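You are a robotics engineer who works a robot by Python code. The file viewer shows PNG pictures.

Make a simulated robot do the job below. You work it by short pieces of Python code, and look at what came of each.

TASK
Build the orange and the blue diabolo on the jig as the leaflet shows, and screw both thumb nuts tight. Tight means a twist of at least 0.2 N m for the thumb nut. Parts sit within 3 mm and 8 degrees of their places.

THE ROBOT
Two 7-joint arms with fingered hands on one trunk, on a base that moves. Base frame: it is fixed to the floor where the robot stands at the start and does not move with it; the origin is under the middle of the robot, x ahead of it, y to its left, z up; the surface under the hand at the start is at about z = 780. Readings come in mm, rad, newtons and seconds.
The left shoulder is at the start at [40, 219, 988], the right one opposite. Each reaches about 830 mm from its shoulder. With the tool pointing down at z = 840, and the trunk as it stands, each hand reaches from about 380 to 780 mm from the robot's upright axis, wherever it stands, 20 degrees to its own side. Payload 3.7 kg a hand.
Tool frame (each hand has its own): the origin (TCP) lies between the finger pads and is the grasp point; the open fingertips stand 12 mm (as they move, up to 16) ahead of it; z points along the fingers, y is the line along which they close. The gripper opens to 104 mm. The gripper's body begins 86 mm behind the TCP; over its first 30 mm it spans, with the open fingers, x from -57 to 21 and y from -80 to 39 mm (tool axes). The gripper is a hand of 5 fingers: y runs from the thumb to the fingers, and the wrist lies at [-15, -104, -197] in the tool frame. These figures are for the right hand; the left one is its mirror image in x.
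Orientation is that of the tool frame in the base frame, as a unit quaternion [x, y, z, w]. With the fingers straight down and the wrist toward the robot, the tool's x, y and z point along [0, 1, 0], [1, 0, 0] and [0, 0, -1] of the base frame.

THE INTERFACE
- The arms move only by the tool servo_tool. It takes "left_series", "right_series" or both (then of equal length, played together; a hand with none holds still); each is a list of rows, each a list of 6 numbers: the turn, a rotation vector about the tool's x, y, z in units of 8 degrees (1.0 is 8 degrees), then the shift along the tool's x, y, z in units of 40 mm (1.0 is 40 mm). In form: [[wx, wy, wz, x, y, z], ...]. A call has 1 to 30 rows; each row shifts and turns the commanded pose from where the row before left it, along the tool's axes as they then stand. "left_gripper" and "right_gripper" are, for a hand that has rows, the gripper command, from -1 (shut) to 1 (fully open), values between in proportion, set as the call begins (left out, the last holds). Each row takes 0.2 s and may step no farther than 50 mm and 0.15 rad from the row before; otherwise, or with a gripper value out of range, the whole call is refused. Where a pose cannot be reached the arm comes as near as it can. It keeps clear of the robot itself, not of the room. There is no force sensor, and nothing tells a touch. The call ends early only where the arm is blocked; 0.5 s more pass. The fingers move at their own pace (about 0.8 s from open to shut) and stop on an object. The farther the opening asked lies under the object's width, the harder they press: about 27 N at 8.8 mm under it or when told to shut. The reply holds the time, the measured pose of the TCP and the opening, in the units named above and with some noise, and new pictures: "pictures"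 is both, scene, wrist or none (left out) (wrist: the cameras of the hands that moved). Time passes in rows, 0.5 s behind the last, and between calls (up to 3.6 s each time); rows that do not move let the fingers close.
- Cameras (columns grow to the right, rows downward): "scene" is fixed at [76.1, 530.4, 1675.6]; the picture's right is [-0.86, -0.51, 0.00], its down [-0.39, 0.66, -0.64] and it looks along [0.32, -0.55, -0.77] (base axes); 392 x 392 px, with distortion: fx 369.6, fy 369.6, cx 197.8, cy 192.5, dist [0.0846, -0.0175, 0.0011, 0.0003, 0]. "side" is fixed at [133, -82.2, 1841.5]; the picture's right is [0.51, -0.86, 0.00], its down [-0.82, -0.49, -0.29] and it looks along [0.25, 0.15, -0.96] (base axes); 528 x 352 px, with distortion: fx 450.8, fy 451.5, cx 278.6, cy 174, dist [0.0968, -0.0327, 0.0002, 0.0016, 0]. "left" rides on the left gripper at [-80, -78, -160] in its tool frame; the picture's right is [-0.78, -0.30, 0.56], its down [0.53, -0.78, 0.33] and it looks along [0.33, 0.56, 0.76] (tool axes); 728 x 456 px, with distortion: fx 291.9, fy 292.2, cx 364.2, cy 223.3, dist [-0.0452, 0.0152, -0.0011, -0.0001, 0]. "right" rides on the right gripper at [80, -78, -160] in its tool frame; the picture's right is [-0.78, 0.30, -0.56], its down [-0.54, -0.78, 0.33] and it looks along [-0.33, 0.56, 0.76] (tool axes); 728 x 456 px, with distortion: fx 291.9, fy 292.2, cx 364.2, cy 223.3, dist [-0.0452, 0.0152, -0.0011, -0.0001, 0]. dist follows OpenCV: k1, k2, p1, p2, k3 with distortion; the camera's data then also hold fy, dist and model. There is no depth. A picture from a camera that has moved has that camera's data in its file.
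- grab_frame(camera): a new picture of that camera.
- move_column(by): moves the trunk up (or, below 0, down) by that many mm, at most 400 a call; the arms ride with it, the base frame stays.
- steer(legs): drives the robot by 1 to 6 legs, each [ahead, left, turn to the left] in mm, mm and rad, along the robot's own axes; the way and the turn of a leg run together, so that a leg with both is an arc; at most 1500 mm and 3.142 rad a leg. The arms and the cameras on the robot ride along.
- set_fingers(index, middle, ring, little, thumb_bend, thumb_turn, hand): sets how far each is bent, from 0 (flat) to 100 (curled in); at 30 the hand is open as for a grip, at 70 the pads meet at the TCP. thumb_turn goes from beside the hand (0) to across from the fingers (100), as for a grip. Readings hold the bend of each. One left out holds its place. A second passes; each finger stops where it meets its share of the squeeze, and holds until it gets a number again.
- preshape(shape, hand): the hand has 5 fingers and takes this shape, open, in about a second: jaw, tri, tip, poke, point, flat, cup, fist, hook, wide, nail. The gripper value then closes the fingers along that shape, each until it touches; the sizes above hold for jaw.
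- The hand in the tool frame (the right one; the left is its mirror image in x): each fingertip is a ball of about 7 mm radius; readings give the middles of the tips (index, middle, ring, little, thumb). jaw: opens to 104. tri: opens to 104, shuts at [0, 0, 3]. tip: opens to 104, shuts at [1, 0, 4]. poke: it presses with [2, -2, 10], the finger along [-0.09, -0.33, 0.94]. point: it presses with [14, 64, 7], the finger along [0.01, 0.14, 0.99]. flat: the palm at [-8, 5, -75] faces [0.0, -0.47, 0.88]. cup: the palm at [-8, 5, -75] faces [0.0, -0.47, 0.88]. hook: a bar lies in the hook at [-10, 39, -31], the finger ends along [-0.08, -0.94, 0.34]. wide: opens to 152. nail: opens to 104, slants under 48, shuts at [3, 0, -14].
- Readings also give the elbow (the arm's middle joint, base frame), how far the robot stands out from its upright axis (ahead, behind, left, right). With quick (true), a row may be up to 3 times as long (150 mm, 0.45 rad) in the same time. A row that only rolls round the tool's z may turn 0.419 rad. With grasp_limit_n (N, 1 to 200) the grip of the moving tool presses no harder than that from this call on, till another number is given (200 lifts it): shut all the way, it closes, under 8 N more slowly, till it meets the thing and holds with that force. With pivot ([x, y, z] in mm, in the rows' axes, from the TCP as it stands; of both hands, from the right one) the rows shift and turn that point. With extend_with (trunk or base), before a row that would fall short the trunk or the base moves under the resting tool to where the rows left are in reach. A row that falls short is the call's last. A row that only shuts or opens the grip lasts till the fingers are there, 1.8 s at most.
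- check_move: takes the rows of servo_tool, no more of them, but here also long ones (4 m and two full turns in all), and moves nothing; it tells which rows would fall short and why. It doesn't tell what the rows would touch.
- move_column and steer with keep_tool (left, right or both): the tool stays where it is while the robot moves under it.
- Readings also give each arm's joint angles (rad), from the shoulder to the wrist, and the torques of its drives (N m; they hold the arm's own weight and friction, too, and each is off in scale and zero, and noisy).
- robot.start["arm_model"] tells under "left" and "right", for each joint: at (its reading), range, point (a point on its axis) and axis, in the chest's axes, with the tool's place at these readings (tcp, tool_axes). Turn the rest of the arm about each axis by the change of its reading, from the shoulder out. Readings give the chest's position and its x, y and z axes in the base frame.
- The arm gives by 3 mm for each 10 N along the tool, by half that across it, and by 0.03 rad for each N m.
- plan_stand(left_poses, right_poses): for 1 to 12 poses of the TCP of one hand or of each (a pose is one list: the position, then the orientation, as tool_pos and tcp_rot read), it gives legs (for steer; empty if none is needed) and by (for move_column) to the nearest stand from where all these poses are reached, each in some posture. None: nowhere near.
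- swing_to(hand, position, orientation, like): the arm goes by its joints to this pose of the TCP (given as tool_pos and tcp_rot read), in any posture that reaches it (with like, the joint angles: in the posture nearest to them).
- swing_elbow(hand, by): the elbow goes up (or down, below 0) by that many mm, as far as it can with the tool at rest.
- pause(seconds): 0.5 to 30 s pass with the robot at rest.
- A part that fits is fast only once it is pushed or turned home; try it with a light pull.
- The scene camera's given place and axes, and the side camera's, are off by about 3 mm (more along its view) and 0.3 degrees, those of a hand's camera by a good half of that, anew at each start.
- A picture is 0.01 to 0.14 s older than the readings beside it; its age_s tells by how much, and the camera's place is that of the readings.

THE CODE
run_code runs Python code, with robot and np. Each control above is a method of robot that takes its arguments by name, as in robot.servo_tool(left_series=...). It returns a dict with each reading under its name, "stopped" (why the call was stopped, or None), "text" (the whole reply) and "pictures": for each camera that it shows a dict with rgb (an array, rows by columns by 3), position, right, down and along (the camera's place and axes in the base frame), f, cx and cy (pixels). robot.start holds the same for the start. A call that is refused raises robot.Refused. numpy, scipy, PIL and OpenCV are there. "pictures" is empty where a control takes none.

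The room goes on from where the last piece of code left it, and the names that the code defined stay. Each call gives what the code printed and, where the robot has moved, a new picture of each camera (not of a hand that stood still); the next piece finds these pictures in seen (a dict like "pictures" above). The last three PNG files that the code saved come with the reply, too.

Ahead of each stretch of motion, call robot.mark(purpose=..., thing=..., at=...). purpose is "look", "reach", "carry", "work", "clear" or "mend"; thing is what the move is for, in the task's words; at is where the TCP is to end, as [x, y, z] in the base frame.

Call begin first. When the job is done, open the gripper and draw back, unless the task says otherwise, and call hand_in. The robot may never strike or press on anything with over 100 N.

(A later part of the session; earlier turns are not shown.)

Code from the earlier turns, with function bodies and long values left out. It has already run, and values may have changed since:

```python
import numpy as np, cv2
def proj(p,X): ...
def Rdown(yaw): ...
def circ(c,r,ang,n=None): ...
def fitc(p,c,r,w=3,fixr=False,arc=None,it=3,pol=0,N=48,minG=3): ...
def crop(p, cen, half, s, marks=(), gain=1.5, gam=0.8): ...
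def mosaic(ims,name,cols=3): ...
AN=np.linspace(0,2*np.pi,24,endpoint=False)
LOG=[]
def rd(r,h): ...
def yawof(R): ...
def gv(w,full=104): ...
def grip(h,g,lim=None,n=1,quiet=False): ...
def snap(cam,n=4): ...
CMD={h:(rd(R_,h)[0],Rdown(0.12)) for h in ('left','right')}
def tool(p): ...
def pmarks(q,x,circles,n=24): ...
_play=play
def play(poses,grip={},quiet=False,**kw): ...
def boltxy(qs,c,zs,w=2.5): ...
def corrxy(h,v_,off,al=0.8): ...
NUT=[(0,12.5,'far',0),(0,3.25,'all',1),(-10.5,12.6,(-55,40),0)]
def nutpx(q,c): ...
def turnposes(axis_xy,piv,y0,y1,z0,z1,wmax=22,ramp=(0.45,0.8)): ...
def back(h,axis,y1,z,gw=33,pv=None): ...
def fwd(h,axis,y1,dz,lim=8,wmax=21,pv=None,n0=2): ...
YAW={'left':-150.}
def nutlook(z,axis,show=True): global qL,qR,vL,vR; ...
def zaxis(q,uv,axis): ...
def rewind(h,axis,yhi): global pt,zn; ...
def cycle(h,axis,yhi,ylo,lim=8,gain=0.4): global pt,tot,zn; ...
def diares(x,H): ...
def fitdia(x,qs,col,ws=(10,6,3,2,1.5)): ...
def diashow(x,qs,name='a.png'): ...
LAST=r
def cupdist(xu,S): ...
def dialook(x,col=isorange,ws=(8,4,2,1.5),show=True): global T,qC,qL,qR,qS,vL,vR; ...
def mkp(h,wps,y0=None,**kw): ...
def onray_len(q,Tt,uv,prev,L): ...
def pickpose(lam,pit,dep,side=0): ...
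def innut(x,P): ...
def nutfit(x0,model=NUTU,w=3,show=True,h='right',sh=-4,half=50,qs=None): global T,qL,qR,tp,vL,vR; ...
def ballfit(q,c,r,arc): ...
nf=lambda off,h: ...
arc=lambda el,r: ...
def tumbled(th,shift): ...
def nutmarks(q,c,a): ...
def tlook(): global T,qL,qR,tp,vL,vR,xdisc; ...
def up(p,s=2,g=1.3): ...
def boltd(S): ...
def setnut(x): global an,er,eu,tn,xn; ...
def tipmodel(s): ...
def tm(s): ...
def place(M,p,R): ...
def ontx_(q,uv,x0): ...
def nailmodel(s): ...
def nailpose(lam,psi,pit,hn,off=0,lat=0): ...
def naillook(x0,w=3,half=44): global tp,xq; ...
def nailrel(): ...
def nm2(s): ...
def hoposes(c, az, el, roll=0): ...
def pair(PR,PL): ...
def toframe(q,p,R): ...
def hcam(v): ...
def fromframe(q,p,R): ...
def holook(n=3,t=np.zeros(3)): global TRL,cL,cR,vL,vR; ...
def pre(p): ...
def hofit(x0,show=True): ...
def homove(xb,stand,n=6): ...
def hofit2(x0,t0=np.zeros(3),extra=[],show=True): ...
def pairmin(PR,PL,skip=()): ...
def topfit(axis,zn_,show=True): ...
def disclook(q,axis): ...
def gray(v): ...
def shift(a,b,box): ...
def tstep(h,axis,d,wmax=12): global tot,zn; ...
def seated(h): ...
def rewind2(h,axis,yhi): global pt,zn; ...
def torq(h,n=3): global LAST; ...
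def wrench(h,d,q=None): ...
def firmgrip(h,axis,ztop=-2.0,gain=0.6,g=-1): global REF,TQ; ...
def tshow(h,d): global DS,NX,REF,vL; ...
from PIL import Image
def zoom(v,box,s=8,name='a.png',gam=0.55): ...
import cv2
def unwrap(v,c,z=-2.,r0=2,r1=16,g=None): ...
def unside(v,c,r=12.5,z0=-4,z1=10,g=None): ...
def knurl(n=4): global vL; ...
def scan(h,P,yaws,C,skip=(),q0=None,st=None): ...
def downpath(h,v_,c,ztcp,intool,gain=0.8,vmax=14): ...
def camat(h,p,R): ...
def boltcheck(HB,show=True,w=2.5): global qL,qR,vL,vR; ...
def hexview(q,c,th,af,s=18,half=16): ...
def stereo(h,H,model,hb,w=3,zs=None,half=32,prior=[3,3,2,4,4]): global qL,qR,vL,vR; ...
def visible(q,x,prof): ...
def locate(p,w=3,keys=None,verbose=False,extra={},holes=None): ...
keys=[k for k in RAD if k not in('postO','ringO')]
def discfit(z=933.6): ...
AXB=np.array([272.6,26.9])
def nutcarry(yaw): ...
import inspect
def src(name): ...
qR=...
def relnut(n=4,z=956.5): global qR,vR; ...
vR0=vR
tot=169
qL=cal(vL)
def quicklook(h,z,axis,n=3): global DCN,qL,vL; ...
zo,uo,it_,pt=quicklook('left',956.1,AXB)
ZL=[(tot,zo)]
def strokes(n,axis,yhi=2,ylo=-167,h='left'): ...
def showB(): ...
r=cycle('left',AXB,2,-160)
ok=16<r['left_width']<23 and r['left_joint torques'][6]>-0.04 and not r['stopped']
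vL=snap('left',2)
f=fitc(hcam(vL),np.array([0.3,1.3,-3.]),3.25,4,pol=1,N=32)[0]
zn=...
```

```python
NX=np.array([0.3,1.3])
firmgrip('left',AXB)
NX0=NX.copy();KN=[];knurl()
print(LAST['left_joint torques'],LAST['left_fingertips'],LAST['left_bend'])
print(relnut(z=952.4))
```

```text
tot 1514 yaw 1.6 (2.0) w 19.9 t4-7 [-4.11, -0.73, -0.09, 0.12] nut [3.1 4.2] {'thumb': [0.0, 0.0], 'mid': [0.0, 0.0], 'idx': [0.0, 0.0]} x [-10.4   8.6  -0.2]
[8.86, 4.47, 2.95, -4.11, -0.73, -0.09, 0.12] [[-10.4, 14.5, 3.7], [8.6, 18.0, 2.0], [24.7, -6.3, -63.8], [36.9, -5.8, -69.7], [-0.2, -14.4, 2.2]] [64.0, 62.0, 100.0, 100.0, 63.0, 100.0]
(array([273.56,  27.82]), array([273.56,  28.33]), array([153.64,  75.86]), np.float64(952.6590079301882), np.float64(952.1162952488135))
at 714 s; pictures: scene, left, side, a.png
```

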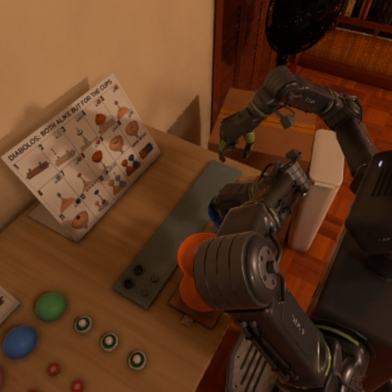

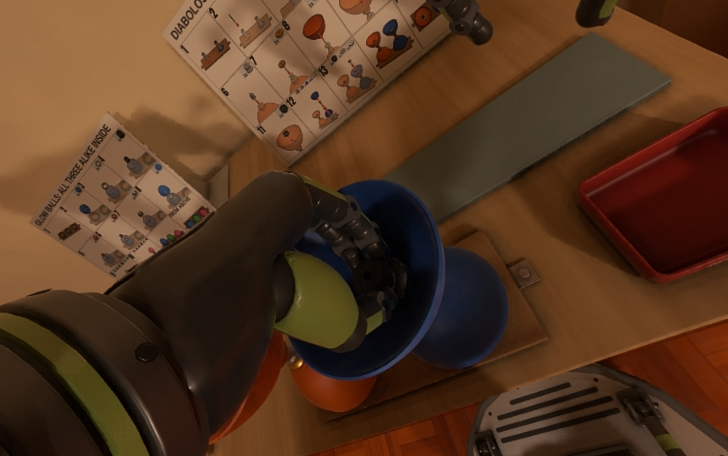

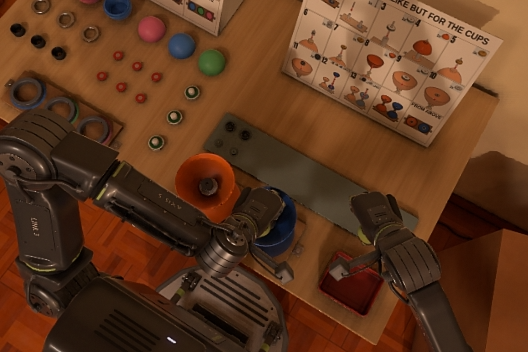

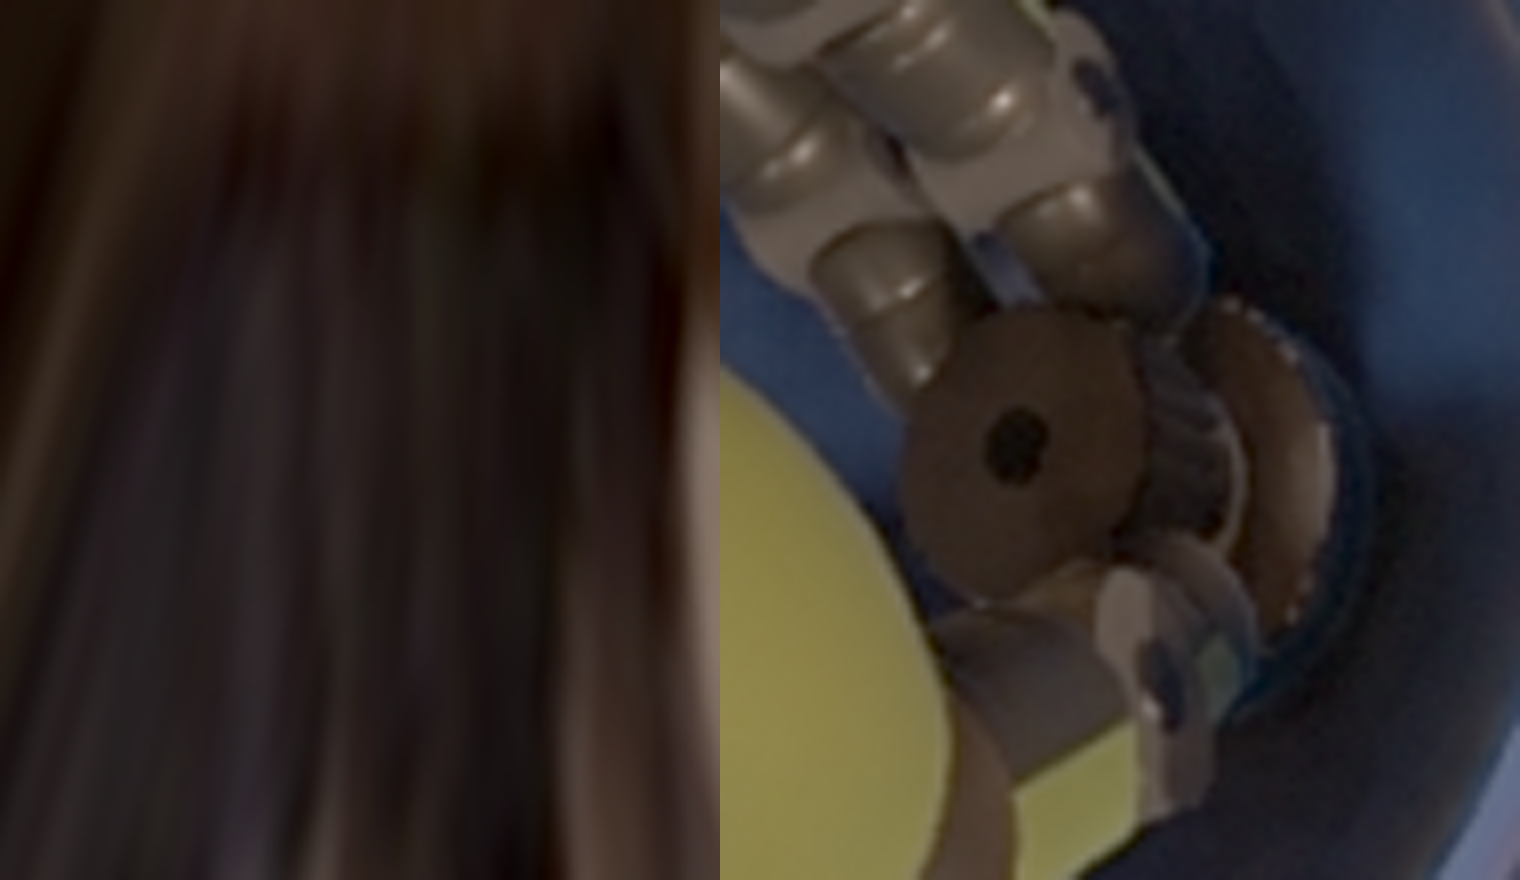

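```python
for r in LOG:
    if 'left_width' in r and r['left_width']<22 and r['time_s']>380 and r['time_s']<520 and abs(r['left_tool_pos'][1]-171)<6 and r['left_tool_pos'][2]<952:
        t=np.array(r['left_fingertips'])[[0,1,4]]
        print('%.1f'%r['time_s'],'yaw %.0f'%yawof(rd(r,'left')[1]),r['left_tool_pos'],'w',r['left_width'],t.tolist(),r['left_bend'],r['left_joint torques'][6])
r=LAST;print(r['left_tool_pos'],r['left_width'],np.array(r['left_fingertips'])[[0,1,4]].tolist(),r['left_bend'])
vL=snap('left',3);locate(vL,keys=keys);print(tool(vL)[0],CMD['left'][0])
```

```text
418.9 yaw -151 [273.3, 171.2, 951.8] w 18.5 [[-9.4, 13.7, 4.0], [7.8, 15.3, 2.8], [0.5, -19.0, 3.2]] [64.0, 64.0, 100.0, 100.0, 61.0, 100.0] 0.11
425.3 yaw -150 [274.1, 171.3, 951.7] w 17.4 [[-8.7, 14.8, 4.2], [9.7, 15.2, 3.1], [-1.3, -18.4, 2.6]] [64.0, 64.0, 100.0, 100.0, 61.0, 100.0] 0.13
431.3 yaw -150 [273.8, 170.4, 950.9] w 17.7 [[-8.6, 14.5, 4.3], [9.2, 15.3, 3.9], [0.3, -18.4, 3.3]] [64.0, 63.0, 100.0, 100.0, 63.0, 100.0] 0.09
437.5 yaw -150 [274.4, 171.5, 950.0] w 20.5 [[-8.1, 18.3, 4.4], [8.6, 16.9, 3.1], [0.5, -17.3, 3.4]] [62.0, 62.0, 100.0, 100.0, 63.0, 100.0] 0.01
443.6 yaw -150 [271.8, 169.9, 949.9] w 17.2 [[-9.0, 16.3, 4.1], [7.3, 16.6, 4.0], [-0.3, -17.1, 3.7]] [63.0, 62.0, 100.0, 100.0, 64.0, 100.0] 0.09
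447.9 yaw -2 [269.9, 170.6, 951.6] w 16.1 [[-9.2, 14.9, 4.4], [8.2, 14.8, 3.4], [-0.8, -17.2, 2.4]] [63.0, 64.0, 99.0, 100.0, 61.0, 100.0] 0.11
449.3 yaw -52 [271.7, 172.2, 950.3] w 17.0 [[-9.2, 14.9, 4.4], [8.4, 14.8, 2.8], [-1.1, -16.7, 2.2]] [63.0, 65.0, 100.0, 100.0, 62.0, 100.0] 0.07
450.3 yaw -90 [272.6, 172.2, 951.9] w 16.5 [[-11.0, 14.4, 4.6], [8.4, 14.8, 2.8], [0.0, -17.8, 2.3]] [64.0, 65.0, 100.0, 100.0, 62.0, 100.0] 0.03
451.1 yaw -114 [274.0, 171.6, 951.0] w 16.5 [[-11.0, 14.4, 4.6], [8.4, 14.8, 2.8], [0.0, -17.8, 2.3]] [64.0, 65.0, 100.0, 100.0, 62.0, 100.0] 0.12
451.9 yaw -132 [274.5, 171.7, 950.9] w 16.5 [[-11.0, 14.4, 4.6], [8.6, 14.0, 2.7], [0.0, -17.8, 2.3]] [64.0, 65.0, 100.0, 100.0, 62.0, 100.0] 0.13
452.9 yaw -150 [273.2, 171.4, 951.8] w 16.2 [[-10.0, 15.3, 4.1], [9.4, 14.1, 4.5], [-0.8, -17.3, 2.6]] [63.0, 65.0, 100.0, 100.0, 62.0, 100.0] 0.08
457.7 yaw -2 [272.3, 170.8, 949.6] w 16.9 [[-9.1, 15.7, 4.0], [8.6, 15.2, 4.1], [0.0, -17.4, 3.1]] [63.0, 64.0, 100.0, 100.0, 63.0, 100.0] 0.06
459.0 yaw -18 [271.2, 171.5, 950.0] w 17.2 [[-9.1, 15.7, 4.0], [8.6, 15.2, 4.1], [1.1, -15.8, 3.1]] [63.0, 64.0, 100.0, 100.0, 62.0, 100.0] 0.12
459.7 yaw -34 [271.3, 171.6, 951.8] w 16.8 [[-9.1, 15.7, 4.0], [8.6, 15.2, 4.1], [0.5, -17.6, 2.6]] [63.0, 64.0, 100.0, 100.0, 62.0, 100.0] 0.09
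460.4 yaw -50 [271.8, 170.9, 950.4] w 17.4 [[-9.1, 15.7, 4.0], [10.1, 15.4, 3.7], [0.5, -17.6, 2.6]] [63.0, 64.0, 100.0, 100.0, 62.0, 100.0] 0.08
461.1 yaw -66 [272.1, 172.7, 951.1] w 17.0 [[-9.1, 15.7, 4.0], [8.7, 15.4, 4.2], [0.5, -17.6, 2.6]] [63.0, 64.0, 100.0, 100.0, 62.0, 100.0] 0.08
461.9 yaw -82 [272.3, 172.5, 951.1] w 17.2 [[-9.1, 15.7, 4.0], [8.7, 15.4, 4.2], [-0.2, -16.8, 1.3]] [63.0, 64.0, 100.0, 100.0, 62.0, 100.0] 0.0
462.6 yaw -98 [272.2, 172.4, 951.2] w 17.7 [[-9.1, 15.7, 4.0], [8.7, 15.4, 4.2], [-0.6, -17.1, 2.4]] [63.0, 64.0, 100.0, 100.0, 62.0, 100.0] 0.06
463.4 yaw -114 [272.1, 173.5, 951.2] w 16.4 [[-9.1, 15.7, 4.0], [8.7, 15.4, 4.2], [-0.5, -16.8, 2.5]] [62.0, 64.0, 100.0, 100.0, 62.0, 100.0] -0.04
464.3 yaw -130 [272.4, 173.2, 951.1] w 16.5 [[-7.5, 18.3, 5.4], [9.2, 13.1, 3.1], [1.0, -16.2, 1.1]] [61.0, 66.0, 100.0, 100.0, 63.0, 100.0] 0.02
464.8 yaw -130 [272.4, 173.0, 951.1] w 16.3 [[-7.5, 18.3, 5.4], [9.2, 13.1, 3.1], [1.0, -16.2, 1.1]] [61.0, 66.0, 100.0, 100.0, 63.0, 100.0] 0.01
465.3 yaw -130 [272.4, 173.0, 951.1] w 16.4 [[-7.5, 18.3, 5.4], [9.2, 13.1, 3.1], [1.0, -16.2, 1.1]] [61.0, 66.0, 100.0, 100.0, 63.0, 100.0] 0.01
465.8 yaw -130 [272.7, 172.0, 951.5] w 16.3 [[-9.0, 19.0, 5.2], [9.2, 13.1, 3.1], [1.0, -16.2, 1.1]] [61.0, 66.0, 100.0, 100.0, 63.0, 100.0] 0.0
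473.4 yaw -2 [272.3, 172.1, 950.3] w 14.4 [[-10.7, 14.0, 4.0], [8.8, 15.0, 4.1], [-0.1, -15.7, 3.5]] [64.0, 64.0, 100.0, 100.0, 63.0, 100.0] 0.1
473.9 yaw -2 [272.4, 172.1, 950.3] w 14.3 [[-10.7, 14.0, 4.0], [8.8, 15.0, 4.1], [-0.1, -15.7, 3.5]] [64.0, 64.0, 100.0, 100.0, 63.0, 100.0] 0.1
474.6 yaw -7 [271.2, 171.3, 950.7] w 14.3 [[-10.7, 14.0, 4.0], [8.8, 15.0, 4.1], [-0.1, -15.7, 3.5]] [64.0, 64.0, 100.0, 100.0, 63.0, 100.0] 0.09
475.7 yaw -11 [271.4, 171.4, 951.0] w 13.7 [[-8.6, 14.4, 4.4], [7.9, 14.6, 3.2], [-1.9, -17.7, 2.5]] [63.0, 65.0, 100.0, 100.0, 63.0, 100.0] 0.11
476.4 yaw -15 [271.4, 171.7, 951.2] w 13.7 [[-8.6, 14.4, 4.4], [7.9, 14.6, 3.2], [-3.0, -16.6, 3.0]] [63.0, 65.0, 100.0, 100.0, 63.0, 100.0] 0.11
476.9 yaw -19 [271.6, 171.2, 951.2] w 13.9 [[-8.6, 14.4, 4.4], [7.9, 14.6, 3.2], [-3.0, -16.6, 3.0]] [63.0, 65.0, 100.0, 100.0, 63.0, 100.0] -0.04
477.7 yaw -23 [271.6, 171.1, 951.5] w 13.9 [[-8.6, 14.4, 4.4], [7.9, 14.6, 3.2], [-3.0, -16.6, 3.0]] [63.0, 65.0, 100.0, 100.0, 63.0, 100.0] -0.05
478.5 yaw -27 [271.7, 170.7, 951.5] w 13.9 [[-8.6, 14.4, 4.4], [7.9, 14.6, 3.2], [-3.0, -16.6, 3.0]] [63.0, 65.0, 100.0, 100.0, 63.0, 100.0] 0.03
479.3 yaw -35 [271.6, 170.9, 951.7] w 14.0 [[-8.6, 14.4, 4.4], [8.1, 15.5, 4.0], [-1.5, -16.4, 2.4]] [63.0, 64.0, 100.0, 100.0, 63.0, 100.0] -0.12
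479.8 yaw -35 [271.5, 170.9, 951.9] w 14.0 [[-8.6, 14.4, 4.4], [8.1, 15.5, 4.0], [-1.5, -16.4, 2.4]] [63.0, 64.0, 100.0, 100.0, 63.0, 100.0] -0.03
480.3 yaw -35 [271.5, 171.0, 951.9] w 14.0 [[-8.6, 14.4, 4.4], [8.1, 15.5, 4.0], [-1.5, -16.4, 2.4]] [63.0, 64.0, 100.0, 100.0, 63.0, 100.0] -0.07
480.8 yaw -41 [271.9, 170.8, 951.8] w 14.0 [[-8.6, 14.4, 4.4], [8.1, 15.5, 4.0], [1.0, -16.4, 3.0]] [63.0, 64.0, 100.0, 100.0, 63.0, 100.0] -0.1
481.5 yaw -49 [272.0, 171.2, 951.9] w 14.0 [[-8.6, 14.4, 4.4], [8.1, 15.5, 4.0], [1.0, -16.4, 3.0]] [63.0, 64.0, 100.0, 100.0, 63.0, 100.0] -0.14
482.2 yaw -59 [271.9, 170.8, 951.9] w 14.2 [[-8.6, 14.4, 4.4], [8.1, 15.5, 4.0], [-1.3, -15.9, 2.6]] [63.0, 64.0, 100.0, 100.0, 63.0, 100.0] -0.06
[269.8, 25.5, 949.3] 19.9 [[-10.4, 14.5, 3.7], [8.6, 18.0, 2.0], [-0.2, -14.4, 2.2]] [64.0, 62.0, 100.0, 100.0, 63.0, 100.0]
[269.95  24.13 949.25] [271.11  26.45 950.29]
at 714 s; pictures: none, as the robot has not moved
```

```python
o=torq('left',1);print(LAST['text'][:1500])
vL=snap('left',3);locate(vL,keys=keys);print(tool(vL)[0],CMD['left'][0],fitc(hcam(vL),np.r_[NX,-2.],3.25,4,pol=1,N=32)[0])
for r in LOG[-4:]: print(r['time_s'],r['left_tool_pos'],r['left_width'],np.array(r['left_fingertips'])[[0,1,4]].tolist(),r['left_bend'],r['left_joint torques'])
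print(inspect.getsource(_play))
```

```text
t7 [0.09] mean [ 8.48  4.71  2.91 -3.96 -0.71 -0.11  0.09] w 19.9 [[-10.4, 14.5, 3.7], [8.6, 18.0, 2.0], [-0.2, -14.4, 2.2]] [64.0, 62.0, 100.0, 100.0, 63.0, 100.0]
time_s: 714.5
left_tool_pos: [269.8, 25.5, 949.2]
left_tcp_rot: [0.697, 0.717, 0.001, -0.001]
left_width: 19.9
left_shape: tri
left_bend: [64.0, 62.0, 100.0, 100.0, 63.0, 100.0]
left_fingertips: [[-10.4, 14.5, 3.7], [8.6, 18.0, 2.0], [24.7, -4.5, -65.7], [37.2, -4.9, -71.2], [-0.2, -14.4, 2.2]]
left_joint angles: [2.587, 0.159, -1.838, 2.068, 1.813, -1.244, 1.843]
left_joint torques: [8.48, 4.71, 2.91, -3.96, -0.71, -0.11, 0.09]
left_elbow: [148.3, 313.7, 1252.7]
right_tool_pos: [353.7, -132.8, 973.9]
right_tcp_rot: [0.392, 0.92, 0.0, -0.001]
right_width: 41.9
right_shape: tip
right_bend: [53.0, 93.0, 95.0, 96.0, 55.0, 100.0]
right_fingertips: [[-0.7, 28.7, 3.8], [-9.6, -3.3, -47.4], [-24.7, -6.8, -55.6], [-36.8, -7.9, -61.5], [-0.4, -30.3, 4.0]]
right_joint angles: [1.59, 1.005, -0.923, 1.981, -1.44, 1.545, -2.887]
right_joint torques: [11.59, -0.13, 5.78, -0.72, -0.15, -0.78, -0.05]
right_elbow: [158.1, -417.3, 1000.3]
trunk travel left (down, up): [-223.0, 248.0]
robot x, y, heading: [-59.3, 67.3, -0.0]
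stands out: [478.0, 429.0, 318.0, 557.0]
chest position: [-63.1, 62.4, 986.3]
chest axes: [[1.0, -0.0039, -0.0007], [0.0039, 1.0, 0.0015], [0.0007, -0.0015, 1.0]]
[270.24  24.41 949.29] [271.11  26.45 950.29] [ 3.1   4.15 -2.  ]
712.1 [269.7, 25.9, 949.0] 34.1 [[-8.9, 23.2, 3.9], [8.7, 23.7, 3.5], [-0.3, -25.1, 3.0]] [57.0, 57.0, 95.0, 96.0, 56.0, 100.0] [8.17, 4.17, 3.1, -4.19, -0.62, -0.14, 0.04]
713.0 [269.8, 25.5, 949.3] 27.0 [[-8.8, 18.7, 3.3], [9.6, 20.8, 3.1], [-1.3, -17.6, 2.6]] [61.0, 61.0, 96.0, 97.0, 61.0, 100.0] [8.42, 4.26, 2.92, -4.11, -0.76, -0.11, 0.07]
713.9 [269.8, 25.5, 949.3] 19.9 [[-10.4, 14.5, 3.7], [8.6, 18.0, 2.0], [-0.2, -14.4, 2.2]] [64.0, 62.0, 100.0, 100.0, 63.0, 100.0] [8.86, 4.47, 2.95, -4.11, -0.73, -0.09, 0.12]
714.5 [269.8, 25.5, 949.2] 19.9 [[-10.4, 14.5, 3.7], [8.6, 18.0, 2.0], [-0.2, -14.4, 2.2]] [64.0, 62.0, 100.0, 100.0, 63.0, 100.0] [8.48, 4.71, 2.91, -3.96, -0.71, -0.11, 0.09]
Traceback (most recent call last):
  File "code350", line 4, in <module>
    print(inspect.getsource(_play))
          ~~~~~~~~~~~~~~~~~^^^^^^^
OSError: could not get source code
at 715 s; pictures: scene, side
```

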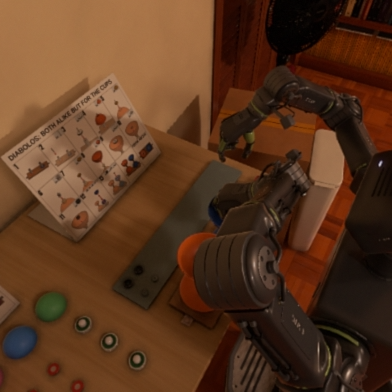

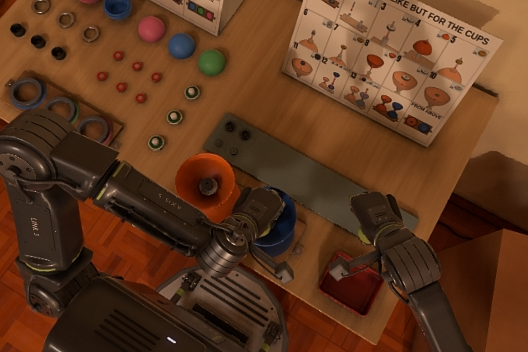

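```python
p,R=CMD['left']
p1=p+[0.9,1.9,0.9]
play({'left':[(p,R),(0.5*(p+p1),R),(p1,R)]},{'left':gv(27)})
zo,uo,it_,pt=quicklook('left',zn,AXB);print(zo,uo,it_,pt,CMD['left'][0],LAST['left_fingertips'])
showB()
```

```text
left pos [271.9  26.2 951. ] yaw 1.6 tilt [0. 0.] err [-0.11 -2.15 -0.19] w 26.5 q [ 2.58  0.16 -1.84  2.06  1.81 -1.25  1.84]
   tips [[-10.1, 17.4, 3.0], [9.2, 18.9, 3.4], [24.7, -4.5, -65.7], [37.2, -4.9, -71.2], [-1.3, -18.1, 1.7]] bend [62.0, 61.0, 100.0, 100.0, 60.0, 100.0]
   disc [273.29  27.89] washer [274.18  28.53] zw 953.13
952.8521817994432 [153.98  75.47] [ 2.16  2.27 -2.3 ] [270.4   24.68 949.98] [272.01  28.35 951.19] [[-10.1, 17.4, 3.0], [9.2, 18.9, 3.4], [24.7, -4.5, -65.7], [37.2, -4.9, -71.2], [-1.3, -18.1, 1.7]]
at 716 s; pictures: scene, left, side, a.png
```

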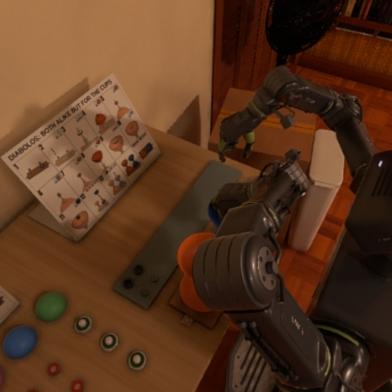

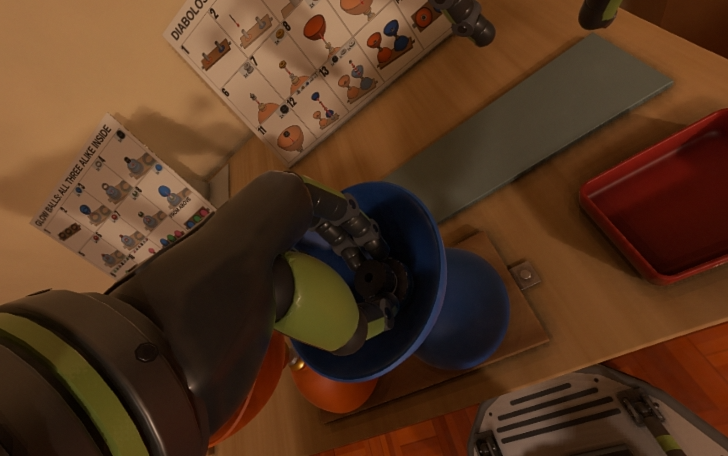

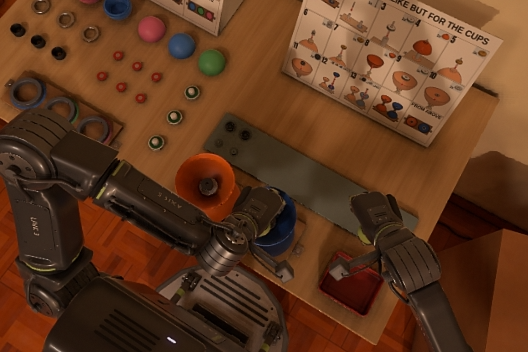

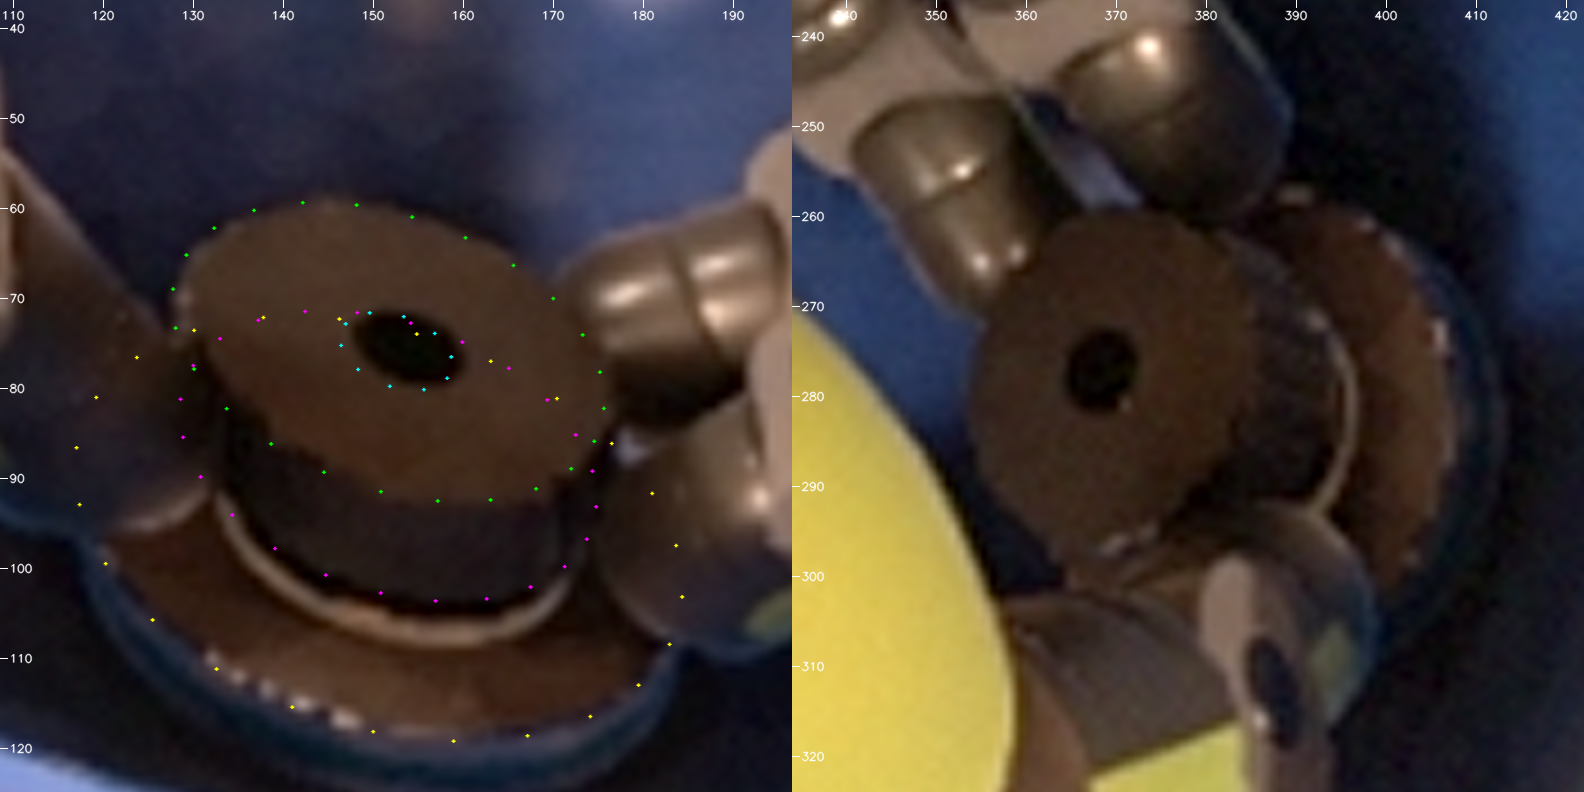

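```python
for r in LOG[-14:]: print(r['time_s'],r['right_tool_pos'],r['chest position'],r['left_tool_pos'])
vR1=snap('right',4)
def gsh(a,b,box):
    x0,y0,x1,y1=box
    A=cv2.cvtColor(np.asarray(a['rgb']).astype(np.float32),cv2.COLOR_RGB2GRAY);B=cv2.cvtColor(np.asarray(b['rgb']).astype(np.float32),cv2.COLOR_RGB2GRAY)
    m=6;res=cv2.matchTemplate(B[y0-m:y1+m,x0-m:x1+m],A[y0:y1,x0:x1],cv2.TM_CCOEFF_NORMED);j,i=np.unravel_index(res.argmax(),res.shape)
    f=lambda l,c,r_:0.5*(l-r_)/(l-2*c+r_)
    try: return round(i-m+f(*res[j,i-1:i+2]),2),round(j-m+f(*res[j-1:j+2,i]),2),round(float(res.max()),2)
    except Exception: return None
Image.fromarray(np.vstack([zoom(vR0,(0,0,728,456),1.3,None),zoom(vR1,(0,0,728,456),1.3,None)])).save('a.png')
for y in range(10,400,95):
    print([gsh(vR0,vR1,(x,y,x+90,min(y+90,445))) for x in range(10,640,100)])
```

```text
683.1 [354.0, -132.7, 973.7] [-62.5, 62.0, 985.3] [274.0, 27.0, 950.8]
686.3 [353.8, -132.5, 973.9] [-62.5, 61.2, 986.8] [270.5, 26.6, 950.6]
689.5 [353.9, -132.9, 973.6] [-62.1, 61.3, 986.4] [275.1, 25.9, 951.7]
692.6 [354.1, -132.5, 973.5] [-61.8, 62.3, 985.4] [270.9, 27.2, 950.5]
695.9 [353.9, -132.6, 974.2] [-62.9, 62.6, 983.7] [273.6, 26.5, 950.3]
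699.0 [353.8, -132.6, 973.9] [-63.8, 62.2, 986.6] [271.0, 25.7, 950.1]
702.4 [354.1, -132.6, 974.1] [-61.8, 62.1, 986.2] [272.5, 26.7, 950.6]
705.8 [353.8, -132.4, 973.9] [-64.7, 62.5, 986.2] [270.6, 26.2, 949.4]
709.1 [353.8, -132.5, 974.2] [-62.7, 62.0, 982.3] [274.4, 27.8, 948.1]
712.1 [353.8, -132.6, 973.8] [-63.1, 62.3, 986.3] [269.7, 25.9, 949.0]
713.0 [353.7, -132.8, 973.9] [-63.1, 62.4, 986.3] [269.8, 25.5, 949.3]
713.9 [353.7, -132.8, 973.9] [-63.1, 62.4, 986.3] [269.8, 25.5, 949.3]
714.5 [353.7, -132.8, 973.9] [-63.1, 62.4, 986.3] [269.8, 25.5, 949.2]
716.0 [353.8, -132.8, 973.9] [-63.1, 62.4, 986.3] [271.9, 26.2, 951.0]
[None, None, (np.float64(3.12), np.float64(3.32), 0.93), (np.float64(0.05), np.float64(0.01), 1.0), (np.float64(0.02), np.float64(-0.01), 1.0), (np.float64(0.04), np.float64(0.01), 1.0), (np.float64(0.04), np.float64(0.08), 0.94)]
[(np.float64(-1.01), np.float64(-4.79), 0.97), (np.float64(1.58), np.float64(-1.01), 0.89), (np.float64(0.36), np.float64(0.8), 0.99), (np.float64(0.03), np.float64(-0.01), 1.0), (np.float64(0.02), np.float64(0.01), 1.0), (np.float64(0.04), np.float64(0.02), 1.0), (np.float64(0.03), np.float64(0.03), 1.0)]
[(np.float64(0.0), np.float64(-0.0), 1.0), (np.float64(0.02), np.float64(0.08), 1.0), (np.float64(0.04), np.float64(-0.03), 1.0), (np.float64(0.01), np.float64(-0.0), 1.0), (np.float64(0.0), np.float64(0.0), 1.0), (np.float64(0.02), np.float64(0.01), 1.0), (np.float64(0.03), np.float64(0.01), 1.0)]
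[(np.float64(0.0), np.float64(0.01), 1.0), (np.float64(0.04), np.float64(0.04), 1.0), (np.float64(-0.0), np.float64(0.02), 1.0), (np.float64(0.01), np.float64(0.0), 1.0), (np.float64(0.01), np.float64(0.01), 1.0), (np.float64(-0.0), np.float64(-0.0), 1.0), (np.float64(-0.0), np.float64(-0.0), 1.0)]
[(np.float64(-0.01), np.float64(0.02), 1.0), (np.float64(-0.02), np.float64(0.05), 1.0), (np.float64(0.02), np.float64(0.03), 1.0), (np.float64(0.05), np.float64(0.04), 1.0), (np.float64(-0.0), np.float64(0.01), 1.0), (np.float64(-0.01), np.float64(-0.0), 1.0), (np.float64(-0.01), np.float64(-0.0), 1.0)]
at 716 s; pictures: a.png
```

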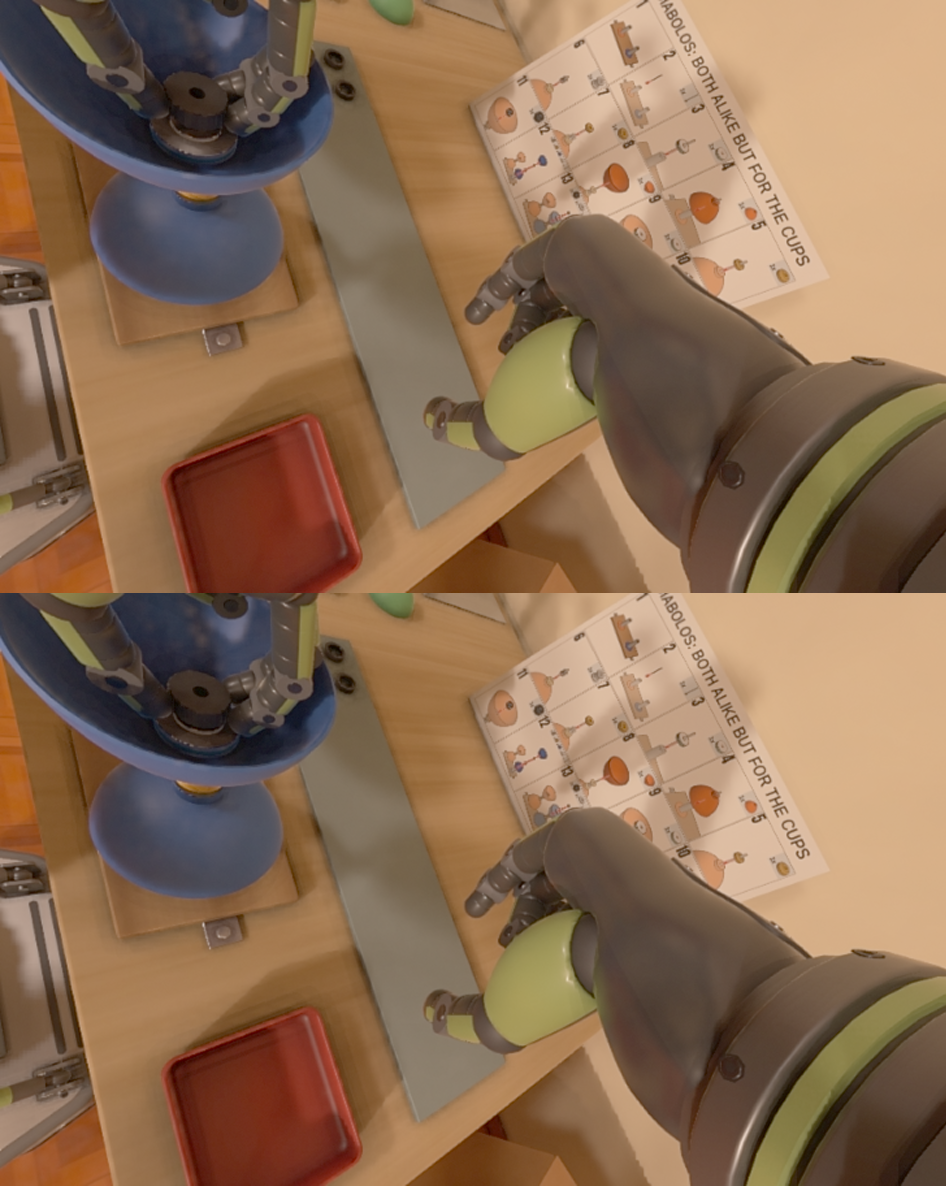

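```python
grip('left',gv(32),n=1)
zo,uo,it_,pt=quicklook('left',zn,AXB);print(zo,uo,it_,pt,CMD['left'][0],LAST['left_fingertips'])
showB()
```

```text
left pos [271.8  26.1 951. ] yaw 1.6 tilt [-0.    0.16] err [-0.21 -2.25 -0.19] w 32.2 q [ 2.58  0.16 -1.84  2.06  1.81 -1.25  1.84]
   tips [[-10.4, 19.0, 3.3], [8.9, 21.2, 2.5], [24.7, -4.5, -65.7], [37.2, -4.9, -71.2], [-1.2, -20.2, 0.7]] bend [61.0, 60.0, 100.0, 100.0, 56.0, 100.0]
   disc [271.53  26.62] washer [272.58  27.31] zw 952.71
952.5194113504822 [151.45  77.25] [ 0.94  0.67 -2.16] [271.96  25.96 950.12] [272.01  28.35 951.19] [[-10.4, 19.0, 3.3], [8.9, 21.2, 2.5], [24.7, -4.5, -65.7], [37.2, -4.9, -71.2], [-1.2, -20.2, 0.7]]
at 717 s; pictures: scene, left, side, a.png
```

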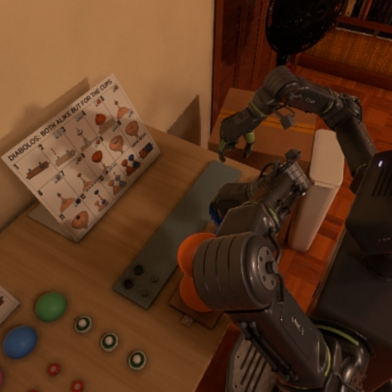

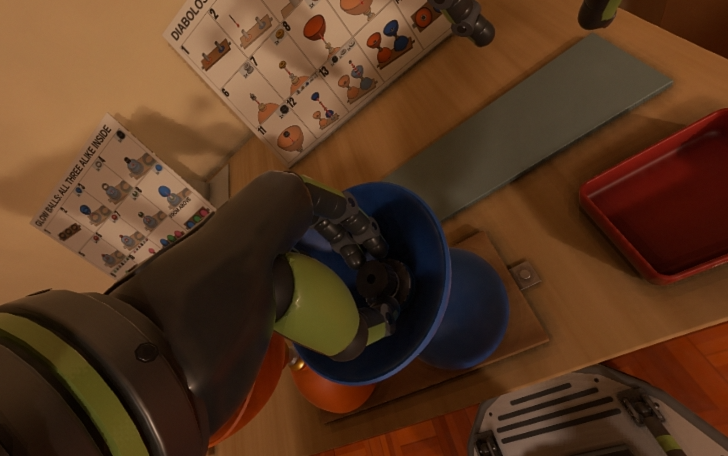

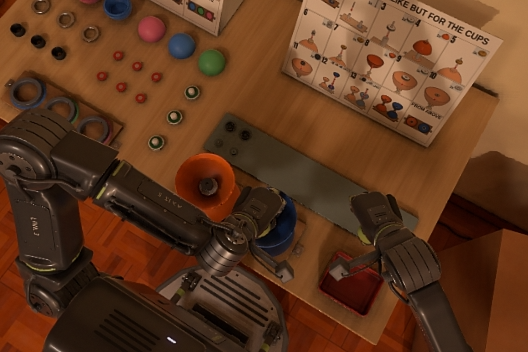

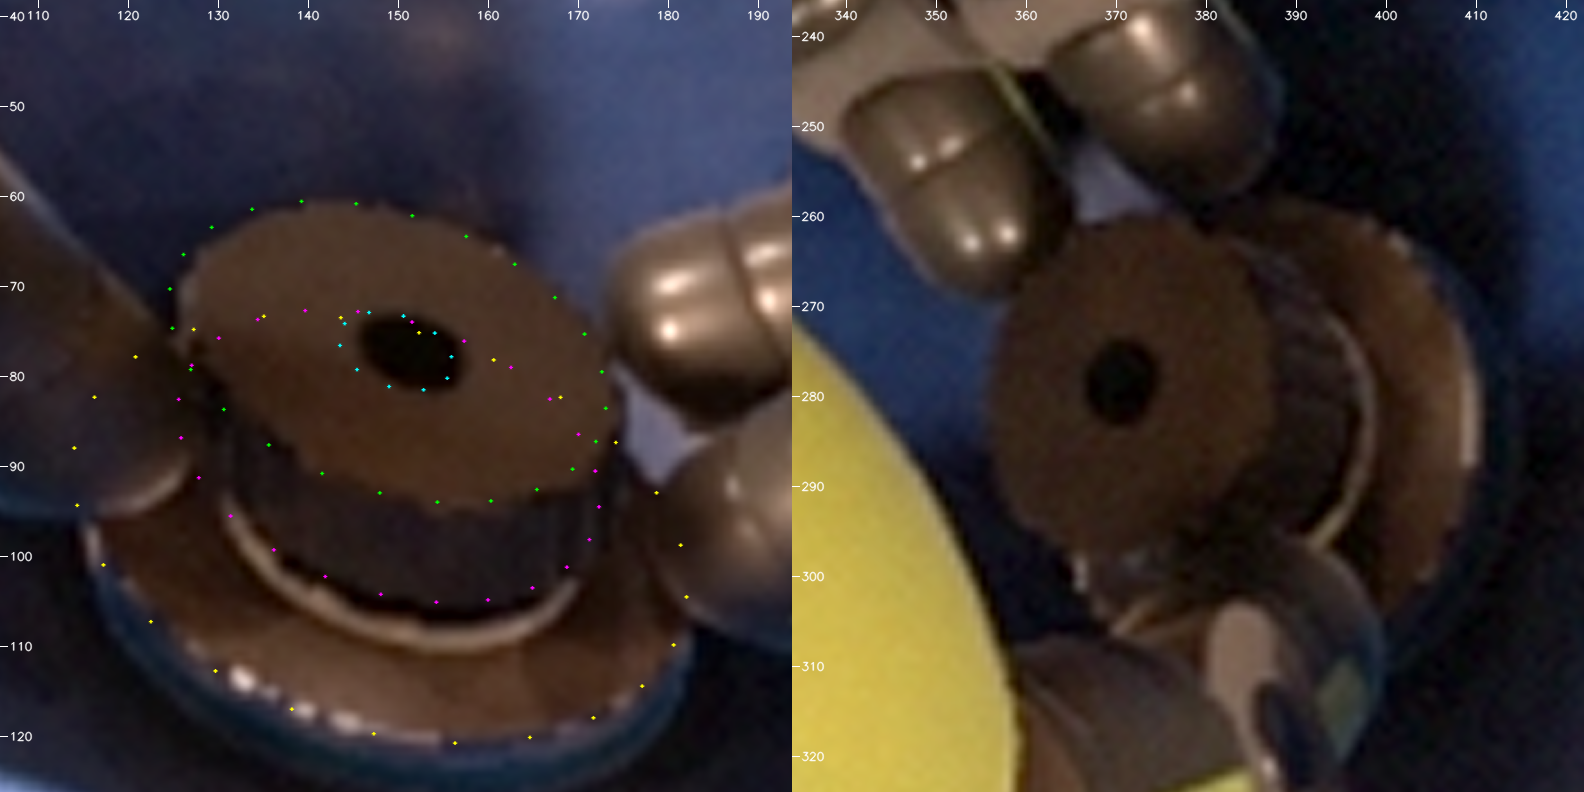

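```python
p,R=CMD['left']
play({'left':[(p,R)]*4},{'left':-1},quiet=True,grasp_limit_n=200);REF=gray(snap('left',1));TQ=[];NX=np.array([0.9,1.0]);tshow('left',0)
NX0=NX.copy();KN=[];knurl()
print(LAST['left_joint torques'],LAST['left_fingertips'],LAST['left_bend'])
print(relnut(z=952.4))
```

```text
tot 1514 yaw 1.6 (2.0) w 15.6 t4-7 [-4.13, -0.76, -0.1, 0.09] nut [3.  1.8] {'thumb': [0.0, 0.0], 'mid': [0.0, 0.0], 'idx': [0.0, 0.0]} x [-9.4  9.7 -1.1]
[8.77, 4.73, 3.01, -4.13, -0.76, -0.1, 0.09] [[-9.4, 13.9, 4.4], [9.7, 15.9, 4.5], [25.3, -5.9, -63.8], [35.8, -7.3, -68.9], [-1.1, -16.4, 2.8]] [65.0, 63.0, 100.0, 100.0, 63.0, 100.0]
(array([272.65,  28.64]), array([272.89,  28.98]), array([152.25,  74.97]), np.float64(952.4634826932197), np.float64(952.0507360441247))
at 719 s; pictures: scene, left, side, a.png
```

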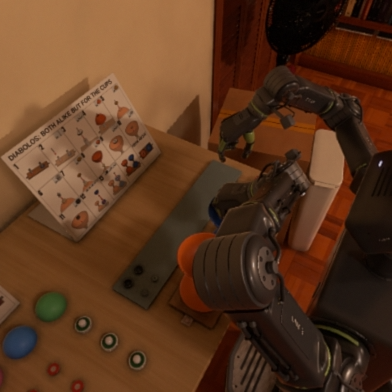

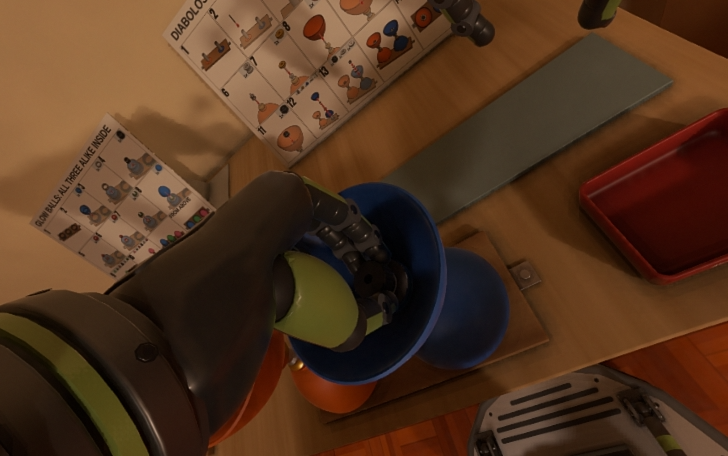

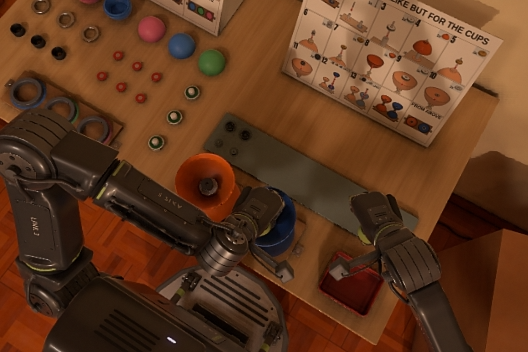

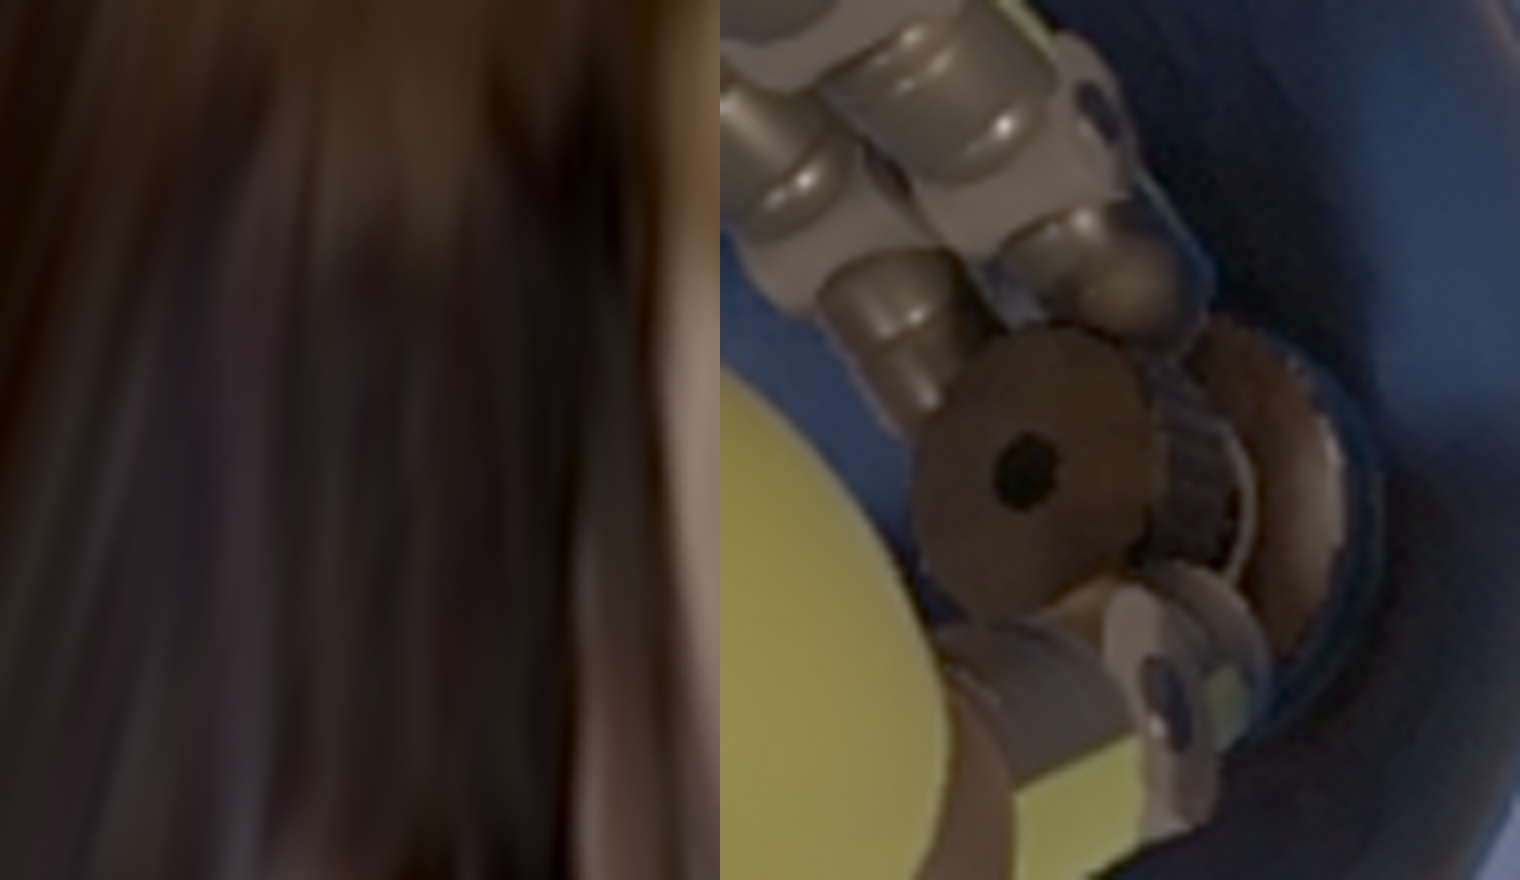

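```python
def tturn(d,wmax=8,c1=None,dz=0,h='left'):
    global tot,zn
    p,R=CMD[h];n=int(np.ceil(d/wmax));P=[];pv=np.r_[PV,0]
    c=p+R@pv;ce=c.copy();ce[2]+=dz-d/360
    if c1 is not None: ce[:2]=c1
    for k in range(1,n+1):
        y=YAW[h]-d*k/n;P.append((c+(ce-c)*k/n-Rdown(y)@pv,Rdown(y)))
    play({h:P},quiet=True);YAW[h]-=d;tot+=d;zn-=d/360;tshow(h,d)
def lean():
    v=snap('right',3);return gsh(vRfree,v,(100,140,190,160)),gsh(vRfree,v,(236,60,262,110))
PV=NX.copy()
robot.mark(purpose='work',thing='thumb nut',at=[272,28,950])
tturn(40,8,AXB+[0,0.5],-0.9);knurl()
print(LAST['left_joint torques'],LAST['left_fingertips'],LAST['left_bend'],LAST['left_tool_pos'],CMD['left'][0])
locate(vL,keys=keys);T=tool(vL);print('nut at',T[0]+T[1]@np.r_[NX,-2])
```

```text
tot 1554 yaw -38.3 (-38.0) w 15.3 t4-7 [-3.8, -0.47, 0.64, 0.0] nut [2.2 1.3] {'thumb': [1.7, -1.2], 'mid': [2.3, -1.2], 'idx': [-0.3, 0.0]} x [-9.4  7.7 -2.1]
[9.81, 2.09, 4.71, -3.8, -0.47, 0.64, 0.0] [[-9.4, 13.9, 4.4], [7.7, 15.8, 3.9], [25.5, -4.1, -65.5], [37.6, -5.3, -71.3], [-2.1, -16.2, 2.8]] [65.0, 64.0, 100.0, 100.0, 63.0, 100.0] [271.5, 24.9, 950.1] [269.35  26.11 950.18]
nut at [273.57  26.14 952.09]
at 720 s; pictures: scene, left, side, a.png
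```

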